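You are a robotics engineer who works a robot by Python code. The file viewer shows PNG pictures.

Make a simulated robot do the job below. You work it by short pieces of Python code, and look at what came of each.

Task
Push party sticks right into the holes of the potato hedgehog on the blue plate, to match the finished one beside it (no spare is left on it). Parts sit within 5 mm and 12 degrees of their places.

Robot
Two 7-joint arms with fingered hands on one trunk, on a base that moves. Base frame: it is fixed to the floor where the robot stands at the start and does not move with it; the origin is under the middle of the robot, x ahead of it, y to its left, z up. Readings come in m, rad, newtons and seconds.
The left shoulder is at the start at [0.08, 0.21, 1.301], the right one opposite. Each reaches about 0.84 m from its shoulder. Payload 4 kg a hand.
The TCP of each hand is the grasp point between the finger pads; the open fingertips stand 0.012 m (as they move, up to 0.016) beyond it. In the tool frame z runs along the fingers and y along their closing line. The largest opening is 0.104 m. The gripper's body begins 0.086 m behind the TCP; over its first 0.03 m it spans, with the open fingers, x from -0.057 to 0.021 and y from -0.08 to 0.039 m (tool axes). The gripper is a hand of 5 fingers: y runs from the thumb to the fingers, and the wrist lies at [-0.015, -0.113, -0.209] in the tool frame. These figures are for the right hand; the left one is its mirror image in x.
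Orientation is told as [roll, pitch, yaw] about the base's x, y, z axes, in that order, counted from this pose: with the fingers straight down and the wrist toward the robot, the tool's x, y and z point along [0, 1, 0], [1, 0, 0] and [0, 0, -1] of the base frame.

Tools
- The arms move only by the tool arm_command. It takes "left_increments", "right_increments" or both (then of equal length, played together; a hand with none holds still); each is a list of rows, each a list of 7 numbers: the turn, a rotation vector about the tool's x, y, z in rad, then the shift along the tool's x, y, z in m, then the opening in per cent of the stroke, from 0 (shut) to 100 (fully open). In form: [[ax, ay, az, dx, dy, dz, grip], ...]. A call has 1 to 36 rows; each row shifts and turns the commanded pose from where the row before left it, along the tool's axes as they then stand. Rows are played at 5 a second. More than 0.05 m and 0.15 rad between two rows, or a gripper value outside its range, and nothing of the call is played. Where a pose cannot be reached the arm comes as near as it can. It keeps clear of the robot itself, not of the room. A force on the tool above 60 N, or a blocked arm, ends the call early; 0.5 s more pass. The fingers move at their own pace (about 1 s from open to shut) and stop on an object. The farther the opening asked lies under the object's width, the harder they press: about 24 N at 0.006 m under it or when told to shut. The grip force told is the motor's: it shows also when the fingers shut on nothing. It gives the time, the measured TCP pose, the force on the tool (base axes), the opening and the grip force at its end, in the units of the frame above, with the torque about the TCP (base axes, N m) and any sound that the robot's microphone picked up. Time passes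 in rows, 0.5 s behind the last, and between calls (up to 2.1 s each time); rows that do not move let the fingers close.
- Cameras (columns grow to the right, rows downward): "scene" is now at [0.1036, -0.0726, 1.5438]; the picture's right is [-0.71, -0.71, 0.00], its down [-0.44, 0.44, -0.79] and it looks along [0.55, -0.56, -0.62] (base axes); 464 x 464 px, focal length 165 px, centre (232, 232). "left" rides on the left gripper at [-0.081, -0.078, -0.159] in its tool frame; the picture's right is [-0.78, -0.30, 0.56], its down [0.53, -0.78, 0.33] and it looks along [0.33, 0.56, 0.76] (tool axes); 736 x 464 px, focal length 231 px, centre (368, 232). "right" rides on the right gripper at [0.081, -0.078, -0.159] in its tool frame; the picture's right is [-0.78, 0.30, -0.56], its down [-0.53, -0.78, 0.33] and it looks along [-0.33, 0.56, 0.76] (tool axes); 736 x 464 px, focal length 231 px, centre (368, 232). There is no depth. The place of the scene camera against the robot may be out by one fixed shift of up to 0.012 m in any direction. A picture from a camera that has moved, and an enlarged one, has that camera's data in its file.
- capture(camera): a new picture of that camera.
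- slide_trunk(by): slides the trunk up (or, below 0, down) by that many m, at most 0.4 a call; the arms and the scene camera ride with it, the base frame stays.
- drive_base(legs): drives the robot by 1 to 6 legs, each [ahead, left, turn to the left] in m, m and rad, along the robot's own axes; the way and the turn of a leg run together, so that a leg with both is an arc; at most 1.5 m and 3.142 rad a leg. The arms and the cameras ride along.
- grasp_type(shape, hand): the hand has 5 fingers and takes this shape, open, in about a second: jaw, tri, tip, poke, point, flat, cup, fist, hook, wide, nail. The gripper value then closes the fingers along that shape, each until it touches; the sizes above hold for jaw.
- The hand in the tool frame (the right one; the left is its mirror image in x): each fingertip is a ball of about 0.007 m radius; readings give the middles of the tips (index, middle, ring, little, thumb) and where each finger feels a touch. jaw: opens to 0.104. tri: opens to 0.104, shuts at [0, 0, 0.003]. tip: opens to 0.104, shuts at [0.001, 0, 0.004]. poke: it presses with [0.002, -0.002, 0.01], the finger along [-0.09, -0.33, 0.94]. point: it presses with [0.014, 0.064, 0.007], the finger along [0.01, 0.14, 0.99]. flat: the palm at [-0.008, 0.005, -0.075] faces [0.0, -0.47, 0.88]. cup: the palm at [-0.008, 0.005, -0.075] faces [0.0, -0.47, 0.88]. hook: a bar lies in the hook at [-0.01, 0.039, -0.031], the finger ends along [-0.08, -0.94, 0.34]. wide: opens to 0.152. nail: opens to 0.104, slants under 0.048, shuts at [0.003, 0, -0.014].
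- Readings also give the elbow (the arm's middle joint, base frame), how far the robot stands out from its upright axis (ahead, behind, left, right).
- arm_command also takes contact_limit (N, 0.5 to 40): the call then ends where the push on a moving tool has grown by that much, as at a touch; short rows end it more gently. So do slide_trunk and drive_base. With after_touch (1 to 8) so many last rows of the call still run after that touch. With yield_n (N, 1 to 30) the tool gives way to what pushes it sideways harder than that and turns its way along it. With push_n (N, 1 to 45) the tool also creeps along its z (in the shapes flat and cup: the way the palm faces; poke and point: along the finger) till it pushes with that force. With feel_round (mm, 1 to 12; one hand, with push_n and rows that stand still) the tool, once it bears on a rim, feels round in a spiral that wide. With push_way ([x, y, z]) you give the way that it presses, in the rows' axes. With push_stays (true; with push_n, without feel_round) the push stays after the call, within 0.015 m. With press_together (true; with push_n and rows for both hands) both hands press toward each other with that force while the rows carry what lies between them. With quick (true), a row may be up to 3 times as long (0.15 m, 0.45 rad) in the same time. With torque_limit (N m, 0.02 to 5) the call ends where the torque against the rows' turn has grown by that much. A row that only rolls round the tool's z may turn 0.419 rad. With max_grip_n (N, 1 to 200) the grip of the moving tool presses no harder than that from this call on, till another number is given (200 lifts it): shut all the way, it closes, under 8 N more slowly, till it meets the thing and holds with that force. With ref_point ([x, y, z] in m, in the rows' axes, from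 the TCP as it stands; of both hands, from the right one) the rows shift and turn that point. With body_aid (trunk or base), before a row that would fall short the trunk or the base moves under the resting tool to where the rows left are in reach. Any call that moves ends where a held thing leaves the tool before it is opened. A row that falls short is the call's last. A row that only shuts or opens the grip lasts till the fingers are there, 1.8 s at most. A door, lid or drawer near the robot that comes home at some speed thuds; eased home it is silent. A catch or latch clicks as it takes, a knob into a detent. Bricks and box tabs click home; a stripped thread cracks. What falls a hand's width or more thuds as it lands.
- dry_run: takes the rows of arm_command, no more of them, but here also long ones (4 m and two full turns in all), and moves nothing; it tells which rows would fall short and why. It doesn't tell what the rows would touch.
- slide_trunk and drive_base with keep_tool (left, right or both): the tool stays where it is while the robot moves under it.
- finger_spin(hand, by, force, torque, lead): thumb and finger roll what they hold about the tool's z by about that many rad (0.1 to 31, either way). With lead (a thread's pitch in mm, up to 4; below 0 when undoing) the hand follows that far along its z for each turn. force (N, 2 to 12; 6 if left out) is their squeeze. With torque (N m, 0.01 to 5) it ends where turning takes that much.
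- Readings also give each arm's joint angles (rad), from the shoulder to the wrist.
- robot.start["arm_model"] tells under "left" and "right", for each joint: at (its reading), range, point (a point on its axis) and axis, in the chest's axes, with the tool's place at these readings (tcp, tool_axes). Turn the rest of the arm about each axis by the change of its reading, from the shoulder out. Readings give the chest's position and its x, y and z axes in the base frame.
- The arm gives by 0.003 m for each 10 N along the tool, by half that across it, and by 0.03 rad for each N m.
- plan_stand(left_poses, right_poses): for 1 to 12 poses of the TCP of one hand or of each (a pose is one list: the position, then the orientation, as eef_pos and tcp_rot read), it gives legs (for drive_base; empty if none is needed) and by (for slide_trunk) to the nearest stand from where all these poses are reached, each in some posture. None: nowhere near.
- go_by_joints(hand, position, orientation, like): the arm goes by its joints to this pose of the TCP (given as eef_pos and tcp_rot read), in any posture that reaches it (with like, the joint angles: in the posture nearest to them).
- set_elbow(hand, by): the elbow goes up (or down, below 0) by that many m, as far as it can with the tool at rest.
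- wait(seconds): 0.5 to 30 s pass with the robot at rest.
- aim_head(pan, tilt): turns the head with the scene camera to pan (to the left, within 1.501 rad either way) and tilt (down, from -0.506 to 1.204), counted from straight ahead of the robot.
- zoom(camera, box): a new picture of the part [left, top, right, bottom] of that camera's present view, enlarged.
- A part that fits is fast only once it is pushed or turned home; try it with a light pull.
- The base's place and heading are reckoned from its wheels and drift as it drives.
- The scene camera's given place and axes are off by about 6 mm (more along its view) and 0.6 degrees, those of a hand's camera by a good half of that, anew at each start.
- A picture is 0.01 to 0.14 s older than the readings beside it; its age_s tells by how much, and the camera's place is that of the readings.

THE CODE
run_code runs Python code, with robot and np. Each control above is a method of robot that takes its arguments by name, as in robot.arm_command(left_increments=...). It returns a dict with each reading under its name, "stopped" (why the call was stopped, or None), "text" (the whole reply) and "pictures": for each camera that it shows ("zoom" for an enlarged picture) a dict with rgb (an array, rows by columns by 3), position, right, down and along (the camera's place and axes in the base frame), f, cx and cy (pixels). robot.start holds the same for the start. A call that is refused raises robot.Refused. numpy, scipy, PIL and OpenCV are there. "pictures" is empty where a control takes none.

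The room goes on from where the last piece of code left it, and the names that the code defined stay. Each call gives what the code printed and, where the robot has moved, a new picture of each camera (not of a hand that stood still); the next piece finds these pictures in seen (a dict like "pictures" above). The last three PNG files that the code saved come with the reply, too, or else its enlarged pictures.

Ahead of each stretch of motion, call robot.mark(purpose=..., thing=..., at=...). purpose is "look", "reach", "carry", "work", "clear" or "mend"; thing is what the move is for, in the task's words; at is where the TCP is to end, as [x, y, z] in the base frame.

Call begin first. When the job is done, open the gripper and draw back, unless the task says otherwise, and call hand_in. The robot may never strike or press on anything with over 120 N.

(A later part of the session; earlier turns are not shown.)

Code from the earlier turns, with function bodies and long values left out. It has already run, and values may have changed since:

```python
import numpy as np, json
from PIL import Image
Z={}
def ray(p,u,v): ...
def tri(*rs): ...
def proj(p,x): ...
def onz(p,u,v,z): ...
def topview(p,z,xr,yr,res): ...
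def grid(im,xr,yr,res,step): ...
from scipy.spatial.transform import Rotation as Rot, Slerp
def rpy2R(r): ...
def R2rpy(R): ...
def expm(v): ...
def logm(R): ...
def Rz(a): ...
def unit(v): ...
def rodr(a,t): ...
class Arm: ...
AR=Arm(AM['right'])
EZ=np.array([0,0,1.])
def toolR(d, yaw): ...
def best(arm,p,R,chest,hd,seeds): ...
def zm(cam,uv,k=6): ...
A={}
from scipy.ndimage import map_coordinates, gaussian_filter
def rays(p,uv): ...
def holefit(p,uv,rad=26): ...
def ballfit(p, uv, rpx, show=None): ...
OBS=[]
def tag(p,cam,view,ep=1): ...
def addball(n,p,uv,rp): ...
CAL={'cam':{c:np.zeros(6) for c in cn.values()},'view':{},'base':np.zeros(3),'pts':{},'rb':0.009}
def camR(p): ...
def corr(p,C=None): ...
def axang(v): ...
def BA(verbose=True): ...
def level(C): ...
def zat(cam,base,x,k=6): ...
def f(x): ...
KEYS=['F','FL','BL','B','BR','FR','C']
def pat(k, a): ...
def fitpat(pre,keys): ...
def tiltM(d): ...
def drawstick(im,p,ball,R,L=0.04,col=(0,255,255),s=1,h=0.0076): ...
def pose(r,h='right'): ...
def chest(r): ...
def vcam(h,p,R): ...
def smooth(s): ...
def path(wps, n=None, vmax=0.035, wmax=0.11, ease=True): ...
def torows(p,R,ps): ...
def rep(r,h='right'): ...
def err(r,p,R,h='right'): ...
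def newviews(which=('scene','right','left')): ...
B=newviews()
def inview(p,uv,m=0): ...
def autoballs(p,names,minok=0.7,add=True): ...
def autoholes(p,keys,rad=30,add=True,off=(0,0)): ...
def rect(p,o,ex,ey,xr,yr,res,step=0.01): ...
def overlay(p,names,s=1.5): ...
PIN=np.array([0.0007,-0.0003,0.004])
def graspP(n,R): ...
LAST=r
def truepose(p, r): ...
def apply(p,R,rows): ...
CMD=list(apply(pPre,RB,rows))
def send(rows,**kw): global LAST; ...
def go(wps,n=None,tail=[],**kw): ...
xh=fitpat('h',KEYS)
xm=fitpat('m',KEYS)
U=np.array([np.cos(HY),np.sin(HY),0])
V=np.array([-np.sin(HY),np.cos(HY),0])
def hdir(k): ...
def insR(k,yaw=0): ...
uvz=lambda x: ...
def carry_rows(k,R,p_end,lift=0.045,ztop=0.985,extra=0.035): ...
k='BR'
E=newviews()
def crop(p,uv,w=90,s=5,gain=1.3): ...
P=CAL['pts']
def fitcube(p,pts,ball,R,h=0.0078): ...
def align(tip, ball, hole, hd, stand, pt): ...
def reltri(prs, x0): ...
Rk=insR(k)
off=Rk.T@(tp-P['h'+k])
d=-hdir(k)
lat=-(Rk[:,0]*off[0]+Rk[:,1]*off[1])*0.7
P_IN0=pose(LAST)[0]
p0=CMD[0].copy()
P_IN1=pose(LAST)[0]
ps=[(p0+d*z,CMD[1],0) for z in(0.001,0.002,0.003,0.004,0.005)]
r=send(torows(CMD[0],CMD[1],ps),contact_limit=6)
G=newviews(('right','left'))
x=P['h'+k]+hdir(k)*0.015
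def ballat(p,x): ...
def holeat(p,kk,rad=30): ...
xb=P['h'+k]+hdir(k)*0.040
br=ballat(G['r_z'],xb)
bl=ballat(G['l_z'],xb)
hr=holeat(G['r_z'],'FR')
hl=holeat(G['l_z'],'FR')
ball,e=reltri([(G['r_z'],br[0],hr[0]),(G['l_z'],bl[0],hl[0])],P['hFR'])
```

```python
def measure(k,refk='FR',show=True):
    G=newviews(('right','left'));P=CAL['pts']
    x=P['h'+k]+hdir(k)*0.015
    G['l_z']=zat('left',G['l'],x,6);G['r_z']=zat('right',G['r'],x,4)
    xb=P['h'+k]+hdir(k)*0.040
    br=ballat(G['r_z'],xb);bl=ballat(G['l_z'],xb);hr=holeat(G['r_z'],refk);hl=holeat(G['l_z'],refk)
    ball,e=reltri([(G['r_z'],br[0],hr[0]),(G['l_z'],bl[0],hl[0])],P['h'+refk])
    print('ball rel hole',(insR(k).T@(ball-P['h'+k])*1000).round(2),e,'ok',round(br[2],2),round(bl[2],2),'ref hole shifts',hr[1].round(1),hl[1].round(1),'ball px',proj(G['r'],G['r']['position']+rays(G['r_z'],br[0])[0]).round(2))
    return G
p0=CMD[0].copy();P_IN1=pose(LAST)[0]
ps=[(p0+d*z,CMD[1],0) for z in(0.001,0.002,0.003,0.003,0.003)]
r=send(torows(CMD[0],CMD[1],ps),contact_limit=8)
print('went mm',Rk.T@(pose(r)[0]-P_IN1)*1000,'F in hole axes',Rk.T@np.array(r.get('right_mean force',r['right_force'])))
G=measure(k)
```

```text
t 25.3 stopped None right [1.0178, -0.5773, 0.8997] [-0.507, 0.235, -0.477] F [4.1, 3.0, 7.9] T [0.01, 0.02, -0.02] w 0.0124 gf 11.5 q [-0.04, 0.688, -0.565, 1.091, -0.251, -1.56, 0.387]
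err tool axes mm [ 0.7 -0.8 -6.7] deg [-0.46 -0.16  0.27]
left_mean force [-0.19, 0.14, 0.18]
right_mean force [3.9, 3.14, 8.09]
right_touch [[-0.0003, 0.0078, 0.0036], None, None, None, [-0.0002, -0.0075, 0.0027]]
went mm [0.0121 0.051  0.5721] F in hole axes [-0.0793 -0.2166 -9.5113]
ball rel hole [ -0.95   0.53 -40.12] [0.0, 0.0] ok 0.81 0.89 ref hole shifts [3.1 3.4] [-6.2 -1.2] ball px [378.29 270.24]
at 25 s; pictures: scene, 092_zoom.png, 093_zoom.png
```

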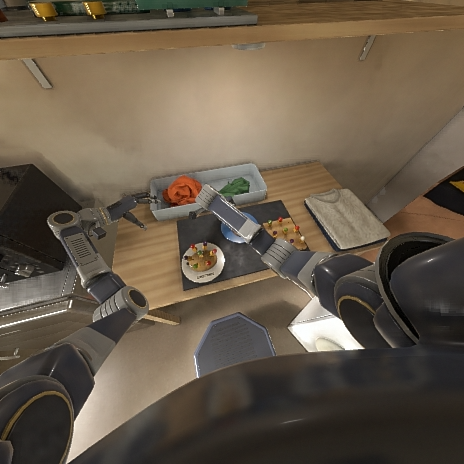

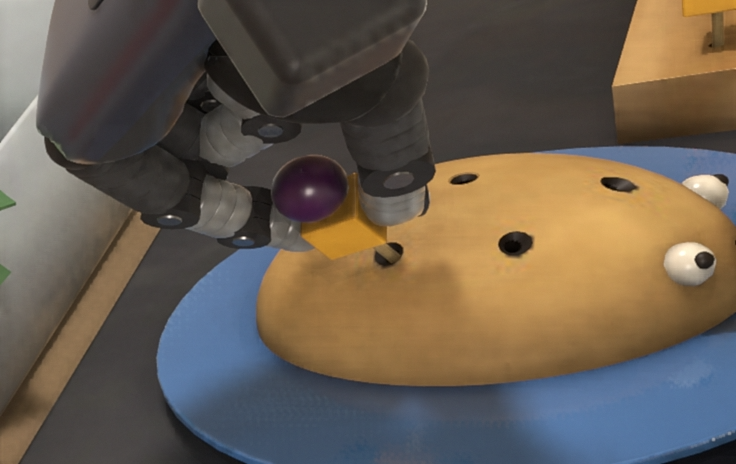

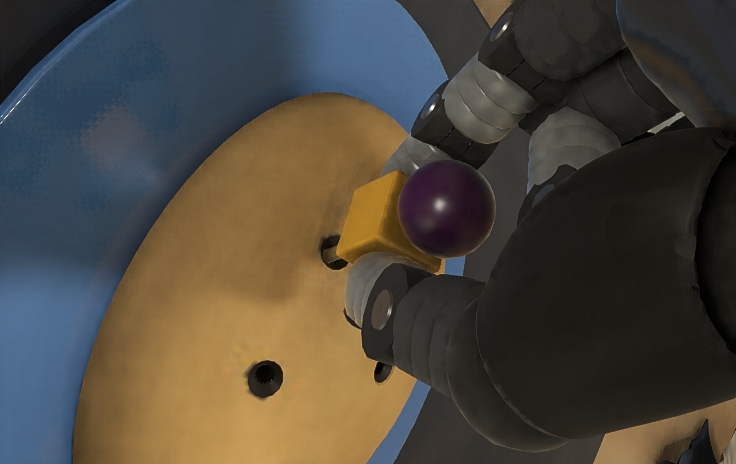

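```python
p0=CMD[0].copy();P_IN1=pose(LAST)[0]
ps=[(p0-d*z,CMD[1],0) for z in(0.003,0.0055,0.007,0.0078,0.0078,0.0078,0.0078,0.0078)]
r=send(torows(CMD[0],CMD[1],ps))
print('went mm',Rk.T@(pose(r)[0]-P_IN1)*1000,'F in hole axes',Rk.T@np.array(r.get('right_mean force',r['right_force'])))
G=measure(k)
```

```text
t 27.0 stopped None right [1.0183, -0.575, 0.9011] [-0.509, 0.243, -0.48] F [0.3, 0.0, 0.5] T [-0.01, 0.01, 0.05] w 0.0122 gf 11.8 q [-0.049, 0.696, -0.564, 1.084, -0.246, -1.573, 0.387]
err tool axes mm [ 2.  -1.9 -1.1] deg [ 0.02 -0.23  0.19]
left_mean force [0.01, 0.09, 0.15]
right_mean force [0.05, -0.13, -0.16]
right_touch [[-0.0001, 0.0078, 0.0042], None, None, None, [0.0009, -0.0082, 0.0036]]
went mm [ 1.3916 -0.9824 -2.1444] F in hole axes [-0.0172  0.1434  0.1554]
ball rel hole [  0.17  -0.38 -41.34] [0.0001, 0.0001] ok 0.82 0.89 ref hole shifts [  2.7 -12.2] [-2.5  1.4] ball px [377.1  270.63]
at 27 s; pictures: scene, 098_zoom.png, 099_zoom.png
```

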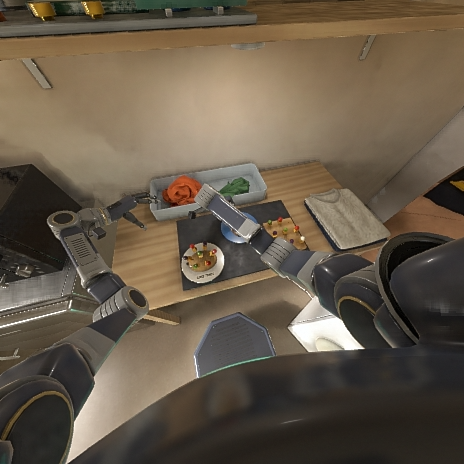

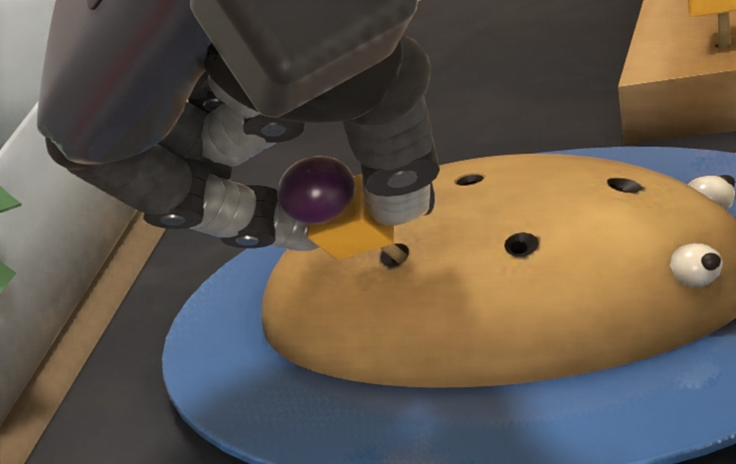

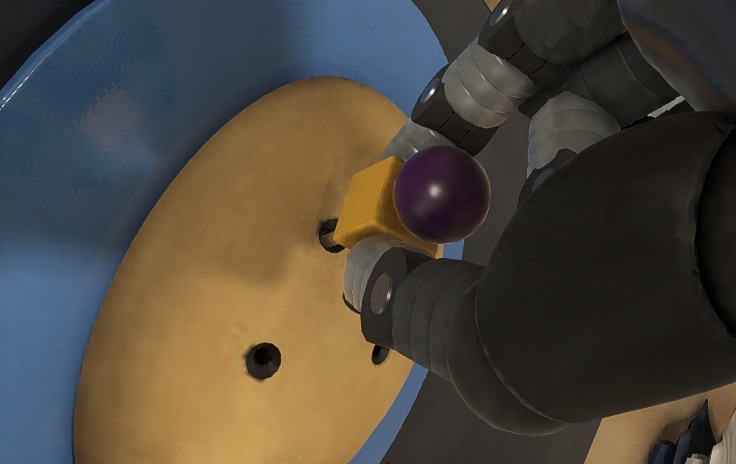

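```python
p0=CMD[0].copy();P_IN1=pose(LAST)[0]
ps=[(p0-d*z,CMD[1],0) for z in(0.0008,0.0016,0.0016,0.0016,0.0016,0.0016)]
r=send(torows(CMD[0],CMD[1],ps))
print('went mm',Rk.T@(pose(r)[0]-P_IN1)*1000,'F in hole axes',Rk.T@np.array(r.get('right_mean force',r['right_force'])))
G=measure(k)
```

```text
t 28.3 stopped None right [1.0181, -0.5743, 0.9024] [-0.509, 0.243, -0.48] F [-0.4, 1.3, 0.4] T [-0.01, 0.02, 0.01] w 0.0122 gf 12.3 q [-0.051, 0.7, -0.562, 1.082, -0.246, -1.573, 0.387]
err tool axes mm [ 2.  -2.7 -0.8] deg [ 0.02 -0.23  0.19]
left_mean force [0.04, -0.46, -0.1]
right_mean force [0.03, 0.15, -0.13]
right_touch [[0.0003, 0.0083, 0.004], None, None, None, [0.0003, -0.0083, 0.0026]]
went mm [-0.0948 -0.8278 -1.2352] F in hole axes [ 0.1949 -0.0084  0.0473]
ball rel hole [  0.6   -0.64 -43.95] [0.0, 0.0] ok 0.77 0.9 ref hole shifts [-1.8 -8.8] [-2.2  1.6] ball px [377.26 270.68]
at 28 s; pictures: scene, 104_zoom.png, 105_zoom.png
```

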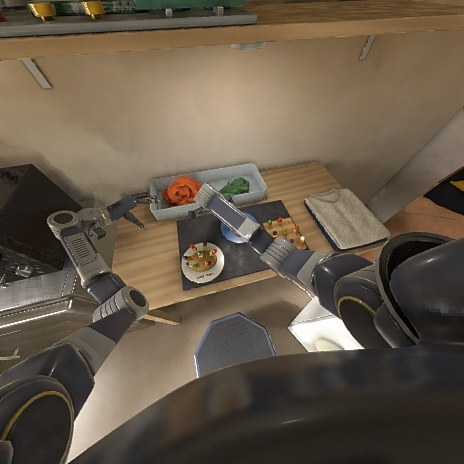

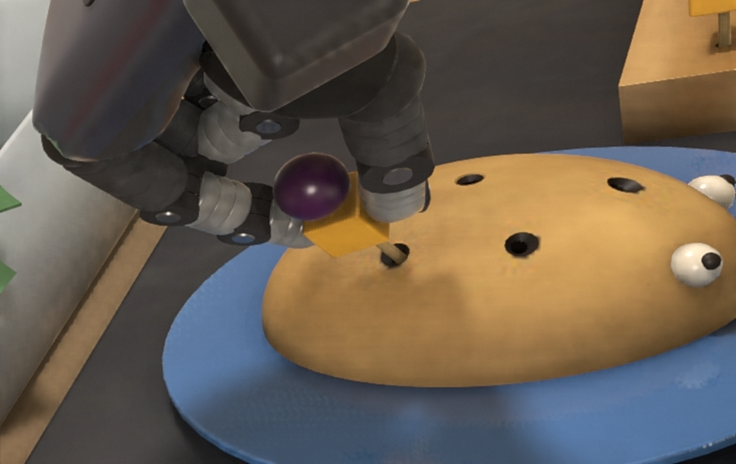

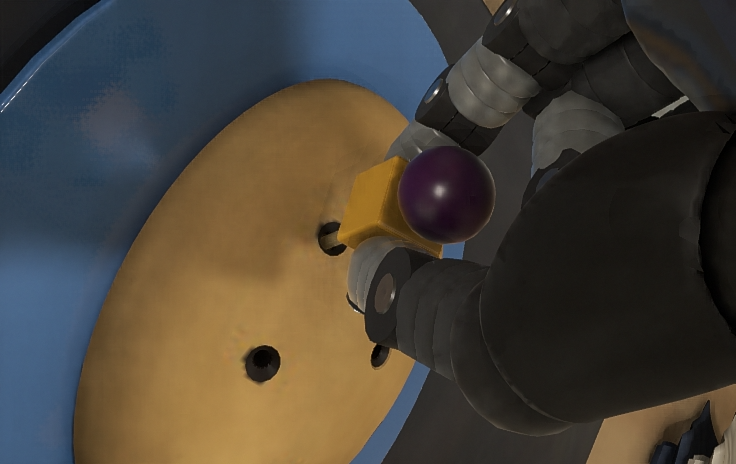

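```python
H=newviews(('left',))
H['a']=zat('left',H['l'],P['mF']+[0.0,0.0,-0.045],4)
H['b']=zat('left',H['l'],(P['mFR']+P['mBR']+P['mC'])/3-[0,0,0.018],5)
Image.fromarray(H['a']['rgb']).save('a.png');Image.fromarray(H['b']['rgb']).save('b.png')
Image.fromarray(overlay(B['s_ref'],[],2)).save('c.png')
```

```text
at 28 s; pictures: a.png, b.png, c.png
```

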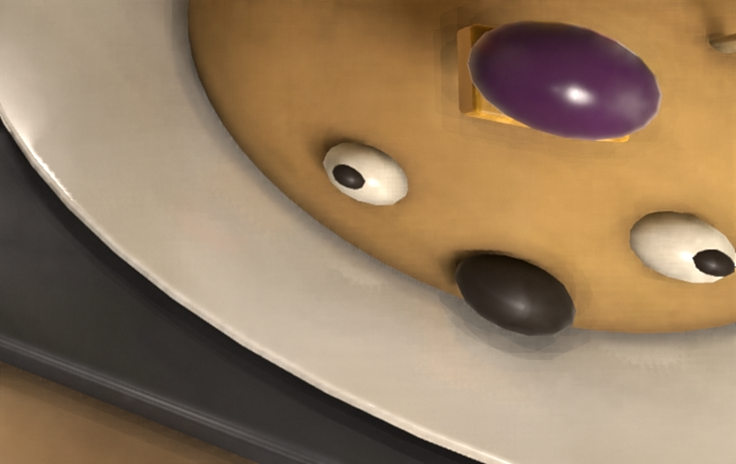

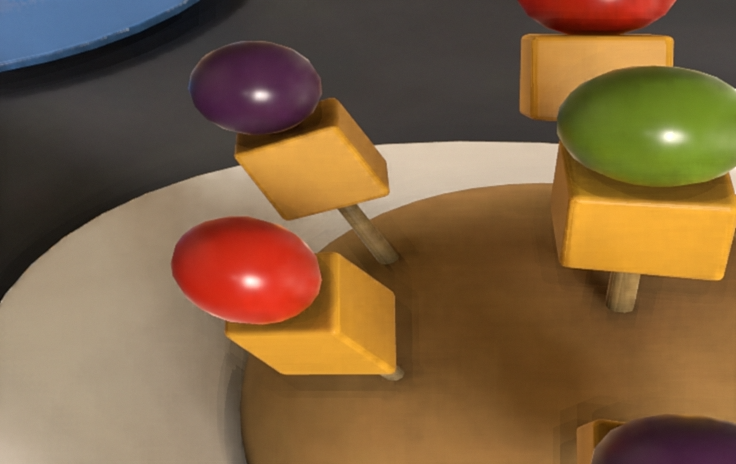

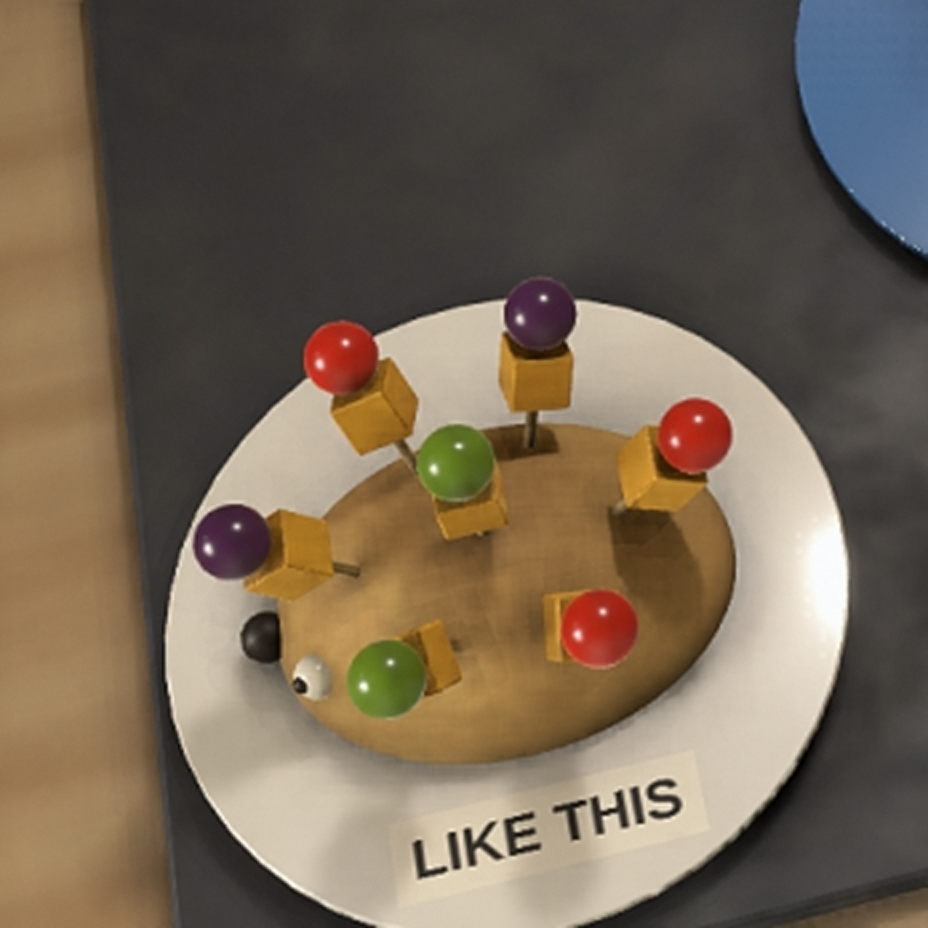

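```python
H['a']['view']=H['b']['view']='2l'
n1=ballfit(H['a'],(514,293),34);n2=ballfit(B['s_ref'],(133,319),13);n3=ballfit(Z['l_ref'],(227,333),12);n4=ballfit(Z['s_ref'],(116,223),12)
print(n1,n2,n3,n4)
nz=tri(ray(corr(H['a']),*n1[0]),ray(corr(B['s_ref']),*n2[0]),ray(corr(Z['s_ref']),*n4[0]));print('model nose',nz,'blue nose',P['nose'])
print('nose rel centre ball',Rz(-xm[5])@(nz[0]-P['mC']),'blue nose rel centre hole',Rz(-xh[5])@(P['nose']-P['hC']))
for kk,uv,uv2 in(('BR',(390,260),(265,223.5)),('C',(621,307),(242,267))):
    x,e=tri(ray(corr(H['b']),*uv),ray(corr(B['s_ref']),*uv2));dd=P['m'+kk]-x;print(kk,x,e,np.linalg.norm(dd),np.degrees(np.arccos(unit(dd)[2])),'blue hole z',P['h'+kk][2])
```

```text
(array([513.0735, 293.4458]), np.float64(0.021306355249502053), 0.9) (array([131.5471, 318.8971]), np.float64(0.007854080836479716), 0.9222222222222223) (array([228.9979, 334.3541]), np.float64(0.009124297817866747), 1.0) (array([116.4014, 223.4354]), np.float64(0.005496286486082017), 1.0)
model nose (array([ 0.9671, -0.3025,  0.8524]), [0.0008, 0.0008, 0.0003]) blue nose [ 0.9245 -0.5753  0.8528]
nose rel centre ball [ 0.0634 -0.0009 -0.0736] blue nose rel centre hole [ 0.0634  0.0001 -0.0324]
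BR [ 0.9583 -0.3845  0.8762] [0.0006, 0.0006] 0.04067724769428586 31.902295673224064 blue hole z 0.8766986199376444
C [ 0.9408 -0.3606  0.8846] [0.0007, 0.0007] 0.04138126191054338 0.8183619602145703 blue hole z 0.8851450590285991
at 28 s; pictures: none, as the robot has not moved
```

```python
KN=set(LAST.keys())
def extra(r):
    x={a:r[a] for a in r if a not in KN}
    if x: print('NEW',x)
robot.mark(purpose='work',thing='purple party stick',at=(P['h'+k]+hdir(k)*0.028).round(4).tolist())
SEAT=CMD[0]+d*0.0018
ps=[(SEAT-d*z,CMD[1],0) for z in(0.006,0.012,0.018,0.023,0.023,0.019,0.014,0.009,0.005,0.002,0.0)]+[(SEAT+d*z,CMD[1],0) for z in(0.002,0.004,0.006,0.008,0.009,0.009,0.009,0.009)]
r=send(torows(CMD[0],CMD[1],ps),contact_limit=18,max_grip_n=16);extra(r)
print('F in hole axes',Rk.T@np.array(r.get('right_mean force',r['right_force'])))
G=measure(k)
```

```text
t 31.3 stopped stopped in row 12 (right hand): the held thing left the tool; the commanded pose is now the measured one right [1.0176, -0.576, 0.9028] [-0.509, 0.243, -0.48] F [0.4, -0.2, 0.5] T [-0.04, 0.01, -0.01] w 0.0 gf 8.8 q [-0.051, 0.696, -0.559, 1.086, -0.25, -1.574, 0.386]
time: 31.3
left_eef_pos: [1.162, -0.2918, 1.0051]
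left_tcp_rot: [-0.263, -0.522, -1.197]
left_force: [0.4, 0.0, 0.5]
left_ft_torque: [0.0, -0.01, -0.03]
left_width: 0.1036
left_finger_force: 0.1
left_shape: jaw
left_fingertips: [[-0.0062, 0.0583, 0.0037], [0.0107, 0.0591, 0.004], [0.0285, 0.0599, 0.0], [0.0432, 0.0568, -0.0192], [0.0007, -0.0596, 0.0024]]
left_joint angles: [0.164, 0.661, 0.304, 1.105, 1.0, -1.559, -1.141]
left_elbow: [0.8599, -0.1049, 1.0504]
right_eef_pos: [1.0176, -0.576, 0.9028]
right_tcp_rot: [-0.509, 0.243, -0.48]
right_force: [0.4, -0.2, 0.5]
right_ft_torque: [-0.04, 0.01, -0.01]
right_width: 0.0
right_finger_force: 8.8
right_shape: tip
right_fingertips: [[0.0012, 0.0074, 0.0046], [-0.0084, -0.0037, -0.0461], [-0.0249, -0.0073, -0.0559], [-0.0363, -0.0082, -0.0617], [-0.0002, -0.0057, 0.0038]]
right_joint angles: [-0.051, 0.696, -0.559, 1.086, -0.25, -1.574, 0.386]
right_elbow: [0.7085, -0.5246, 1.0587]
right joints allow a turn about the tool's z of: [1.047, -1.571]
trunk travel left (down, up): [-0.676, 0.164]
robot x, y, heading: [0.5416, -0.2363, -0.373]
stands out: [0.673, 0.27, 0.418, 0.28]
chest position: [0.5468, -0.2337, 1.3014]
chest axes: [[0.9316, -0.3634, -0.0032], [0.3634, 0.9316, -0.0004], [0.0031, -0.0008, 1.0]]
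head pan, tilt: [-0.3, 1.0]
stopped in row 12 (right hand): the held thing left the tool; the commanded pose is now the measured one
err tool axes mm [  0.3  -2.2 -11.1] deg [ 0.02 -0.23  0.19]
NEW {'stopped in row 12 (right hand)': 'the held thing left the tool; the commanded pose is now the measured one'}
F in hole axes [-0.2848  0.3006 -0.5277]
ball rel hole [ 10.29  -8.89 -54.5 ] [0.003, 0.003] ok 0.31 0.56 ref hole shifts [ 4.4 -4.1] [-2.8  1.4] ball px [372.03 274.24]
at 31 s; pictures: scene, right, 113_zoom.png, 114_zoom.png
```

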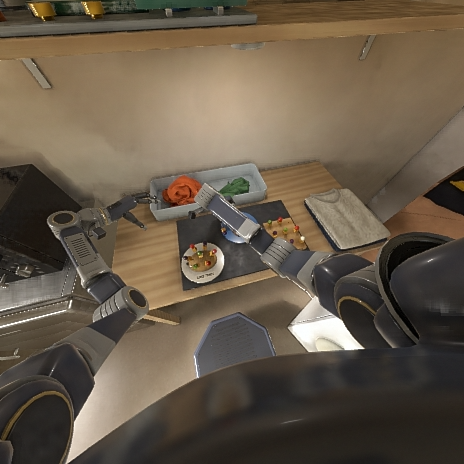

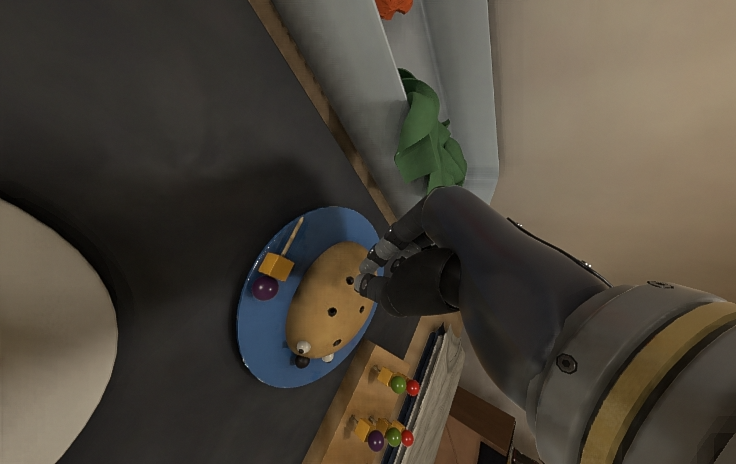

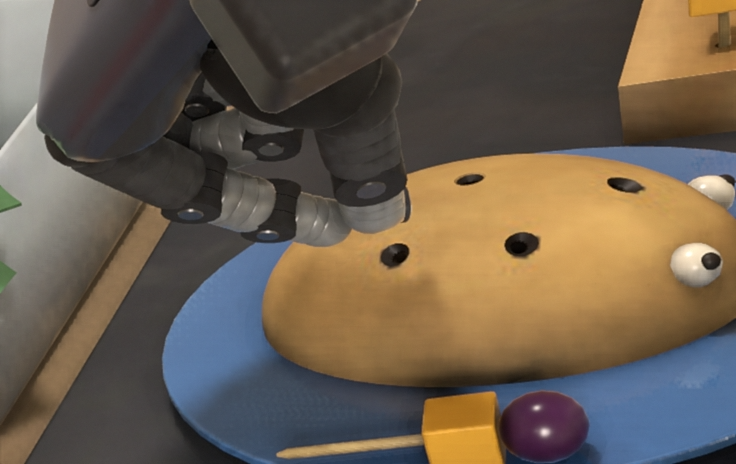

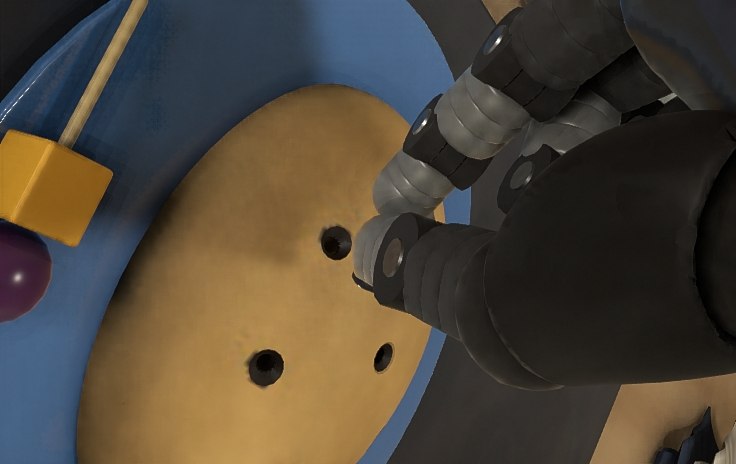

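```python
CMD[:]=pose(LAST)
M=newviews()
x0=P['hC']+0.06*V-[0,0,0.04]
M['r_z']=zat('right',M['r'],x0,3.5);M['l_z']=zat('left',M['l'],x0+[0,0,0.012],5);M['s_z']=zat('scene',M['s'],x0,10)
for kk in('r_z','l_z'): Image.fromarray(M[kk]['rgb']).resize((1472,928),Image.BICUBIC).save(kk+'.png')
Image.fromarray(M['s_z']['rgb']).resize((928,928),Image.BICUBIC).save('s_z.png')
```

```text
at 31 s; pictures: r_z.png, l_z.png, s_z.png
```

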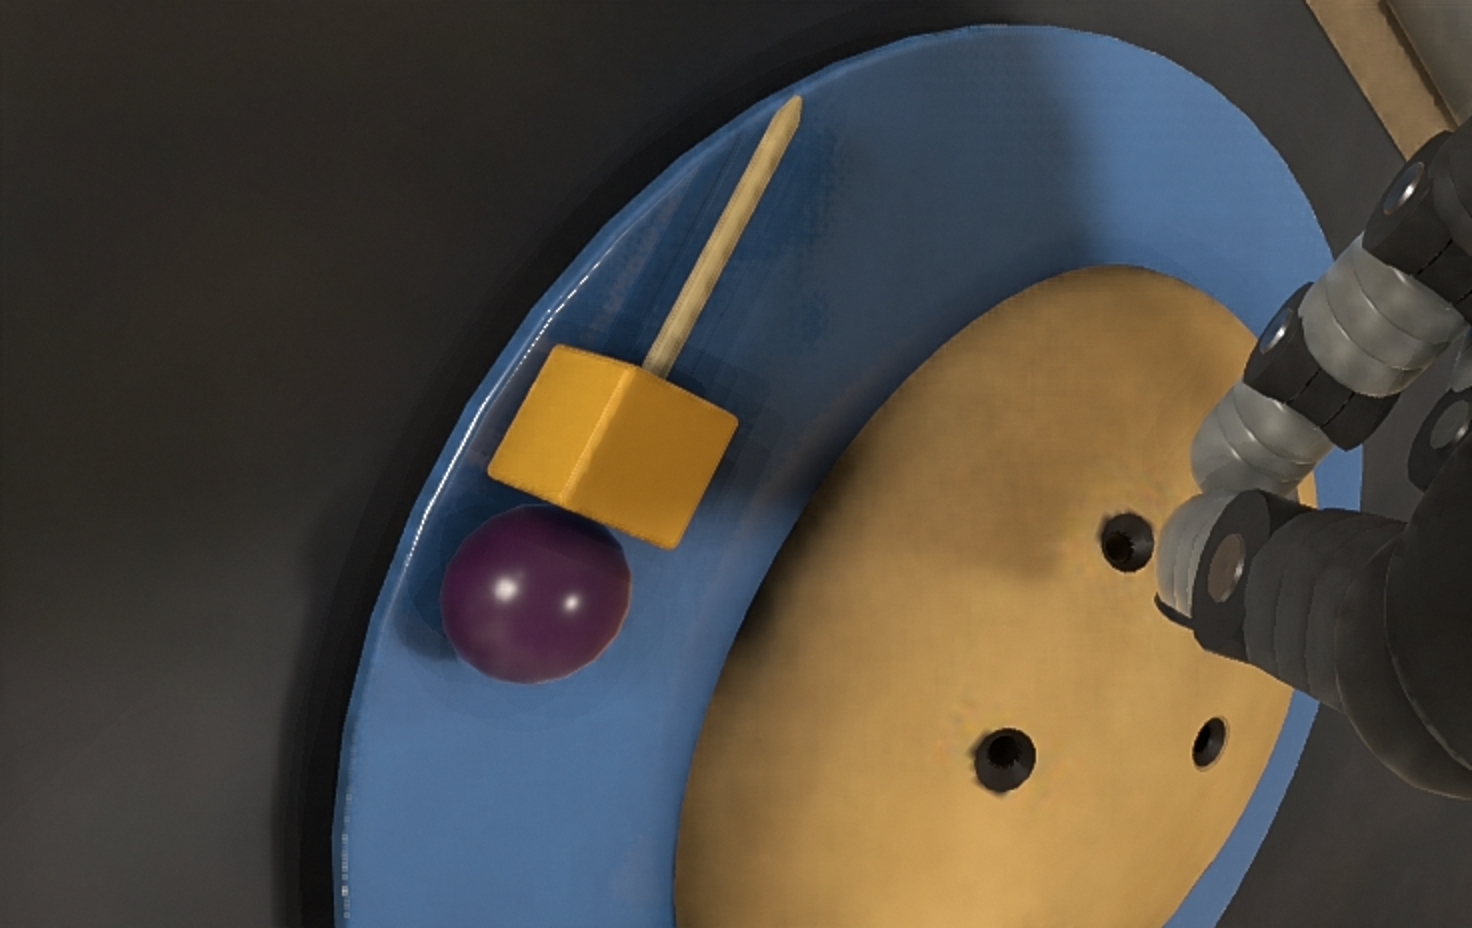

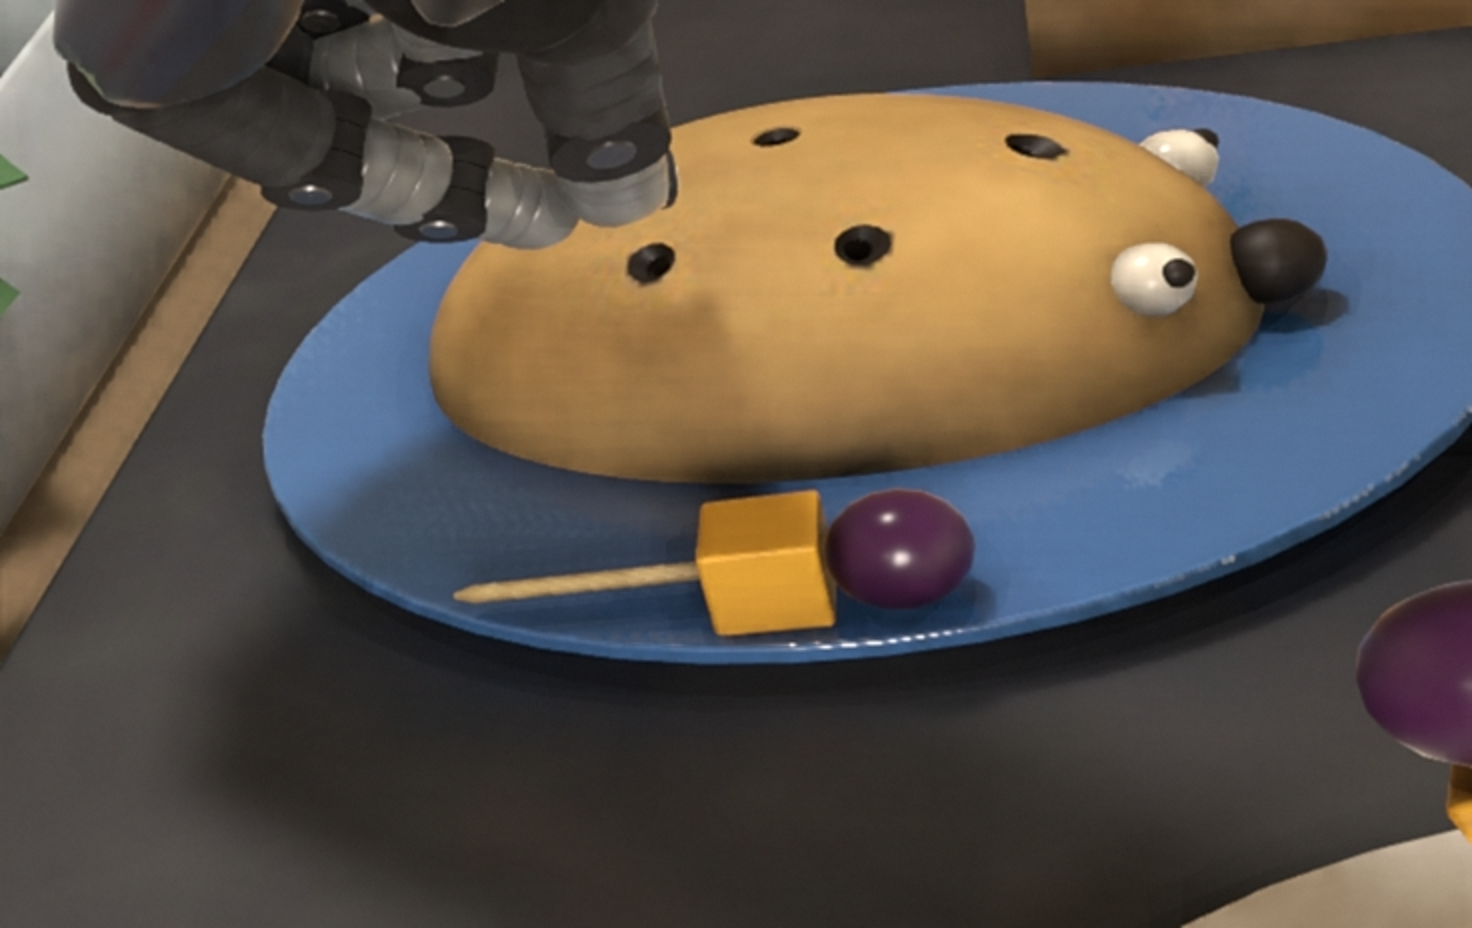

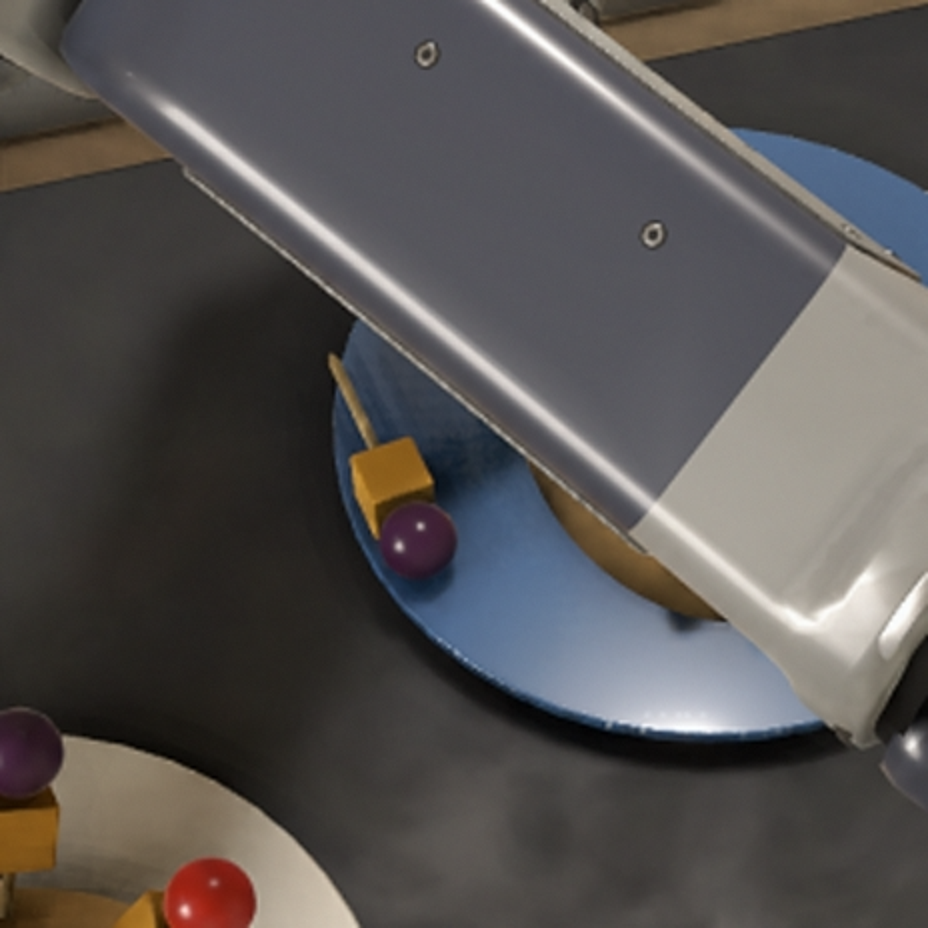

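```python
autoholes(M['r_z'],['BR','FR','C'],24);autoholes(M['l_z'],['BR','FR','C','F'],26)
M['s_ref']=zat('scene',M['s'],P['mC'],8);autoballs(M['s_ref'],['m'+j for j in KEYS])
for kk,uv,rp in(('r_z',(536,594),44),('l_z',(901,548),30),('s_z',(419,541),19)): addball('fall',M[kk],np.array(uv)/2,rp)
for kk,uv in(('r_z',(798,96)),('l_z',(453,596)),('s_z',(331,354))): OBS.append(('falltip',M[kk],np.array(uv)/2))
for n,uvs in dict(c1=((641,367),(697,555),(351,457)),c2=((737,421),(702,503),(412,436)),c3=((675,549),(819,490),(433,481)),c4=((563,507),(818,543),(372,503)),c5=((556,345),(717,636),None),c6=((487,470),(836,624),None)).items():
    for kk,uv in zip(('r_z','l_z','s_z'),uvs):
        if uv: OBS.append((n,M[kk],np.array(uv)/2))
sd=BA(False);P=CAL['pts']
uvz=lambda x:np.array([(x-P['hC'])@U,(x-P['hC'])@V,x[2]]).round(4)
for n in('fall','falltip','c1','c2','c3','c4','c5','c6'): print(n,P[n],uvz(P[n]))
sa=P['falltip']-P['fall'];print(np.linalg.norm(sa),unit(sa),np.degrees(np.arctan2(sa@V,sa@U)))
zp=P['c5'][2]
Image.fromarray(rect(A['l_hog'],np.r_[P['hC'][:2],zp],-V,-U,(-.1,.1),(-.1,.1),.00025)).save('a.png')
Image.fromarray(rect(M['r_z'],np.r_[P['hC'][:2],zp],-V,-U,(-.1,.1),(-.1,.1),.00025)).save('b.png')
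```

```text
14r BR [563.4 270.6] [ 3.9 -3.7] (27.6, 30.2)
14r FR [501.8 380. ] [ 3.8 -3.6] (30.6, 33.2)
14r C [604.8 371.1] [ 3.9 -3.6] (13.9, 26.0)
14l BR [325.2 132.1] [-2.   1.2] (18.7, 25.4)
14l FR [431.5 123.1] [-2.2  1.4] (20.9, 28.5)
14l C [388.3  68.6] [-1.9  1.1] (7.9, 22.0)
14l F [517.7  73.4] [-2.2  1.8] (8.6, 26.1)
14s mF [1.2 0.2] r 0.0090 ok 0.78 
14s mFL [ 0.9 -0.4] r 0.0093 ok 0.81 
14s mBL [ 0.5 -0.1] r 0.0086 ok 0.92 
14s mB [0.1 0.7] r 0.0091 ok 0.83 
14s mBR [0.6 0.1] r 0.0098 ok 0.64 skip
14s mFR [1.3 0.5] r 0.0088 ok 0.69 skip
14s mC [0.7 0.8] r 0.0094 ok 0.83 
fall 14r [268.266  295.8776] 0.04809 0.87
fall 14l [448.8567 274.9758] 0.02032 0.87
fall 14s [208.8352 269.3845] 0.01199 0.86
fall [ 0.992  -0.5189  0.8533] [-0.0249  0.0786  0.8533]
falltip [ 1.0513 -0.5364  0.8498] [0.0364 0.0867 0.8498]
c1 [ 1.0181 -0.5195  0.8598] [-0.0008  0.0887  0.8598]
c2 [ 1.0136 -0.5334  0.8593] [0.0007 0.0742 0.8593]
c3 [ 0.999  -0.5294  0.8601] [-0.0142  0.0719  0.8601]
c4 [ 1.0031 -0.5144  0.861 ] [-0.0166  0.0872  0.861 ]
c5 [ 1.0171 -0.5187  0.8439] [-0.0021  0.089   0.8439]
c6 [ 1.0027 -0.5144  0.8449] [-0.017   0.0871  0.8449]
0.061925001038753084 [ 0.9575 -0.2829 -0.0568] 7.530220371460391
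at 31 s; pictures: a.png, b.png
```

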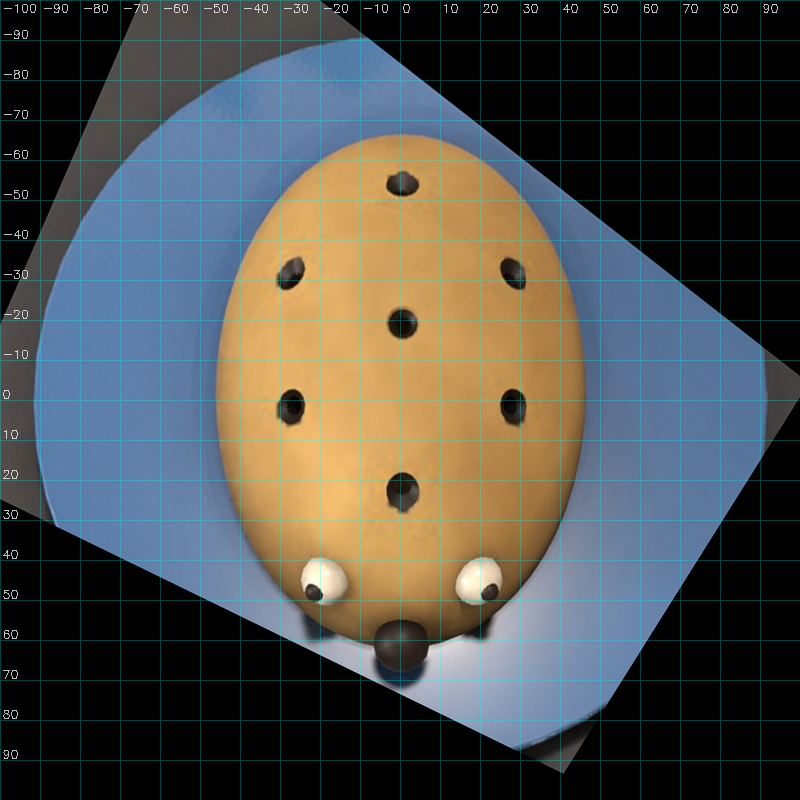

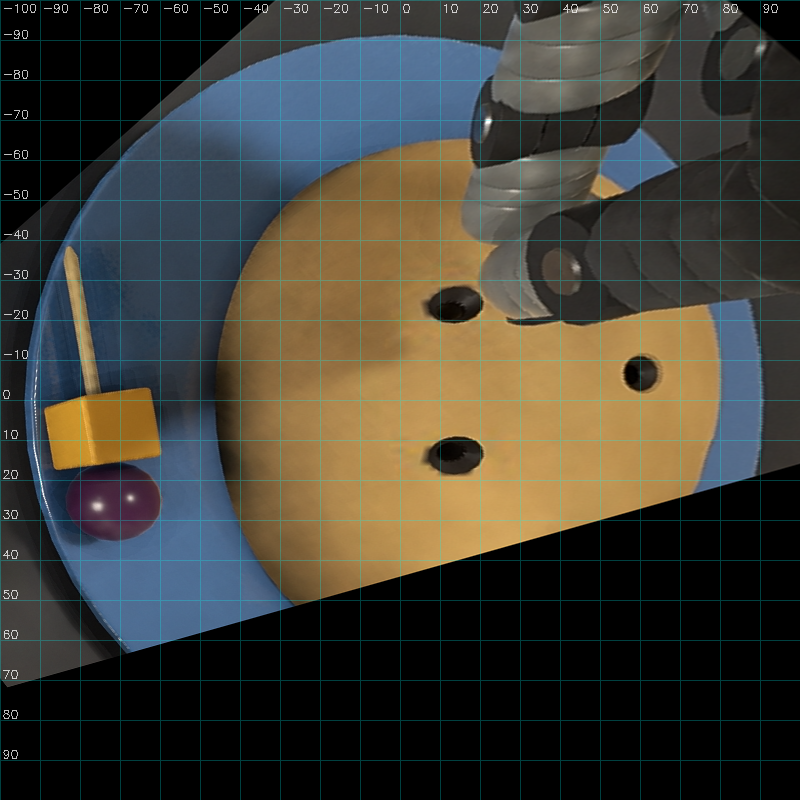

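```python
xh=fitpat('h',KEYS)
def handmodel(w):
    a=w/2+0.0085-0.0245
    ch=[[(0.001,0.0246+a,0.0036,.0072),(0.004,0.034+a*.95,-0.008,.0072),(0.007,0.040+a*.6,-0.033,.008),(0.01,0.032,-0.07,.011)],
        [(0,-0.0253-a,0.004,.0078),(0,-0.035-a*.95,-0.016,.0085),(0,-0.04-a*.5,-0.054,.011),(-0.005,-0.045,-0.09,.026)],
        [(-0.009,-0.0046,-0.047,.007),(-0.01,0.003,-0.029,.0075),(-0.01,0.03,-0.029,.0078),(-0.01,0.03,-0.07,.01)],
        [(-0.025,-0.008,-0.055,.007),(-0.027,0.002,-0.035,.0075),(-0.028,0.027,-0.033,.0078),(-0.03,0.028,-0.075,.01)],
        [(-0.036,-0.008,-0.06,.007),(-0.042,0.0,-0.042,.0075),(-0.047,0.02,-0.04,.0078),(-0.047,0.02,-0.08,.011)],
        [(-0.017,0.005,-0.10,.04),(-0.015,-0.113,-0.209,.045)],[(0.081,-0.078,-0.159,.032),(0.02,-0.09,-0.19,.02)]]
    S=[];ids=[]
    for i,c in enumerate(ch):
        c=np.array(c)
        for u,v in zip(c[:-1],c[1:]):
            for t in np.linspace(0,1,7): S.append(u+(v-u)*t);ids.append(i)
    return np.array(S),np.array(ids)
PN=['index','thumb','middle','ring','little','palm','camera']
def potato_d(X):
    L=(X-np.r_[CAL['pts']['hC'][:2],CAL['pts']['hC'][2]-0.042])@np.array([U,V,EZ]).T;ab=np.array([.066,.046,.042])
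    k0=np.linalg.norm(L/ab,axis=1);k1=np.linalg.norm(L/ab**2,axis=1);return k0*(k0-1)/k1
def clear(p,R,w,filled=(),board=()):
    S,ids=handmodel(w);X=p+S[:,:3]@R.T;out={}
    def put(n,dd): j=np.argmin(dd-S[:,3]);out[n]=(round(float((dd-S[:,3])[j])*1000),PN[ids[j]])
    put('potato',potato_d(X));put('plate',X[:,2]-0.8445)
    put('model',np.min([np.linalg.norm(X-CAL['pts']['m'+j],axis=1) for j in KEYS],0)-0.009)
    for j in filled:
        h=CAL['pts']['h'+j];put(j,np.minimum(np.linalg.norm(X-h-hdir(j)*0.041,axis=1)-0.009,np.linalg.norm(X-h-hdir(j)*0.0245,axis=1)-0.012))
    for j in board:
        b=CAL['pts'][j];put(j,np.minimum(np.linalg.norm(X-b,axis=1)-0.009,np.linalg.norm(X-b+[0,0,.0165],axis=1)-0.012))
    return {a:b for a,b in out.items() if b[0]<30}
sa=unit(P['falltip']-P['fall']);cub=P['fall']+sa*0.0165
yv=unit(np.cross(EZ,sa));sh=np.cross(yv,EZ)
cp,cR=chest(LAST);qn=np.array(LAST['right_joint angles'])
for thd in(20,30,40,50):
    th=np.radians(thd);zt=np.sin(th)*sh-np.cos(th)*EZ;Rg=np.array([np.cross(yv,zt),yv,zt]).T
    pgr=cub+[0,0,0.001]-Rg@PIN
    q,e=AR.ik(cR.T@(pgr-cp),cR.T@Rg,qn,it=80,null=0.1)
    print(thd,'pick',round(e,4),q.round(2),AR.margin(q).min().round(2),clear(pgr+0.002*yv,Rg,0.025))
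    st=Rg.T@sa
    # insertion: stick along -hdir(F), closing line along V
    a=-hdir('F');Ri=np.array([np.cross(V,a),V,a]).T@np.array([np.cross([0,1,0],st),[0,1,0],st])
    for s in(0.0245,0.06):
        pi=P['hF']+hdir('F')*s-Ri@PIN;q2,e=AR.ik(cR.T@(pi-cp),cR.T@Ri,q,it=80,null=0.1)
        print('   ins',round(e,4),q2.round(2),AR.margin(q2).min().round(2),clear(pi,Ri,0.026))
```

```text
h [ 0.9828 -0.6008  0.885  -0.0033  0.0018  2.7231  0.035  -0.0071  0.0152  0.0254 -0.0083] 7.701724562858558e-05
20 pick 0.0 [ 0.53  0.55 -0.84  1.19  1.04 -1.21 -1.66] 0.8 {'potato': (6, 'thumb'), 'plate': (1, 'thumb')}
   ins 0.0 [ 0.28  1.08 -0.91  0.27  1.47 -1.78 -1.43] 0.23 {'potato': (18, 'thumb')}
   ins 0.0 [ 0.48  1.06 -1.17  0.61  1.7  -1.76 -1.24] 0.24 {}
30 pick 0.0 [ 0.64  0.43 -0.88  1.3   1.   -1.09 -1.8 ] 0.91 {'potato': (5, 'thumb'), 'plate': (1, 'thumb')}
   ins 0.0 [ 0.5   1.   -1.1   0.68  1.57 -1.64 -1.33] 0.37 {'potato': (18, 'thumb')}
   ins 0.0 [ 0.63  1.02 -1.23  0.9   1.66 -1.64 -1.21] 0.37 {}
40 pick 0.0 [ 0.75  0.3  -0.92  1.37  1.   -0.98 -2.  ] 1.0 {'potato': (4, 'thumb'), 'plate': (1, 'thumb')}
   ins 0.0 [ 0.65  0.93 -1.14  0.95  1.49 -1.53 -1.31] 0.47 {'potato': (18, 'thumb')}
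   ins 0.0 [ 0.76  0.95 -1.24  1.12  1.56 -1.54 -1.21] 0.47 {}
50 pick 0.0 [ 0.78  0.16 -0.83  1.4   1.04 -0.9  -2.29] 0.71 {'potato': (3, 'thumb'), 'plate': (2, 'thumb')}
   ins 0.0 [ 0.76  0.81 -1.1   1.16  1.34 -1.47 -1.34] 0.53 {'potato': (18, 'thumb')}
   ins 0.0 [ 0.86  0.83 -1.18  1.32  1.39 -1.5  -1.24] 0.51 {}
at 31 s; pictures: none, as the robot has not moved
```

```python
th=np.radians(35);zt=np.sin(th)*sh-np.cos(th)*EZ;Rg=np.array([np.cross(yv,zt),yv,zt]).T
pgr=cub+[0,0,0.0015]-Rg@PIN
ppre=pgr+0.0015*yv+[0,0,0.028]
p0,Rr=CMD;sl=Slerp([0,1],Rot.from_matrix([Rr,Rg]))
wps=[(p0,Rr,0),(p0-Rr[:,2]*0.025,sl(0.1).as_matrix(),8),(ppre+[0,0,0.045],sl(0.7).as_matrix(),24),(ppre,Rg,24)]
ps=path(wps,wmax=0.115);rows=torows(p0,Rr,ps);print(len(rows),np.linalg.norm(np.array(rows)[:,:3],axis=1).max())
cl=[clear(p,R,0.026) for p,R,g in ps];print([min([v for v in c.values()] or [(99,)])[0] for c in cl])
dr=robot.dry_run(right_increments=rows)['text'];print(dr)
if dr.startswith('every row'):
    robot.mark(purpose='mend',thing='fallen purple party stick',at=pgr.round(4).tolist())
    r=send(rows);print(r['right_fingertips'])
    N=newviews()
    N['r_z']=zat('right',N['r'],cub+[0,0,.01],4);N['l_z']=zat('left',N['l'],cub+[0,0,.02],5);N['s_z']=zat('scene',N['s'],cub,9)
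```

```text
20 0.11164837997392242
[28, 99, 99, 99, 99, 99, 99, 99, 99, 99, 99, 99, 99, 99, 99, 99, 99, 28, 23, 20]
every row is in reach
right fingertips at the last pose, as now bent (base frame): [[1.01, -0.515, 0.881], [0.986, -0.519, 0.928], [0.994, -0.525, 0.945], [0.999, -0.527, 0.957], [1.007, -0.527, 0.883]]
t 35.9 stopped None right [1.0072, -0.5206, 0.8851] [-0.611, -0.003, 1.282] F [0.6, -0.3, 0.1] T [0.01, 0.01, -0.03] w 0.0222 gf 0.2 q [0.557, 0.33, -0.686, 1.428, 0.899, -1.15, -1.852]
err tool axes mm [-0.   0.9  0.5] deg [-0.09 -0.01  0.17]
[[0.0, 0.0188, 0.0036], [-0.0092, -0.0025, -0.0477], [-0.0256, -0.0075, -0.0554], [-0.0363, -0.0082, -0.0617], [-0.0006, -0.0206, 0.0031]]
at 36 s; pictures: scene, right, 128_zoom.png, 129_zoom.png, 130_zoom.png
```

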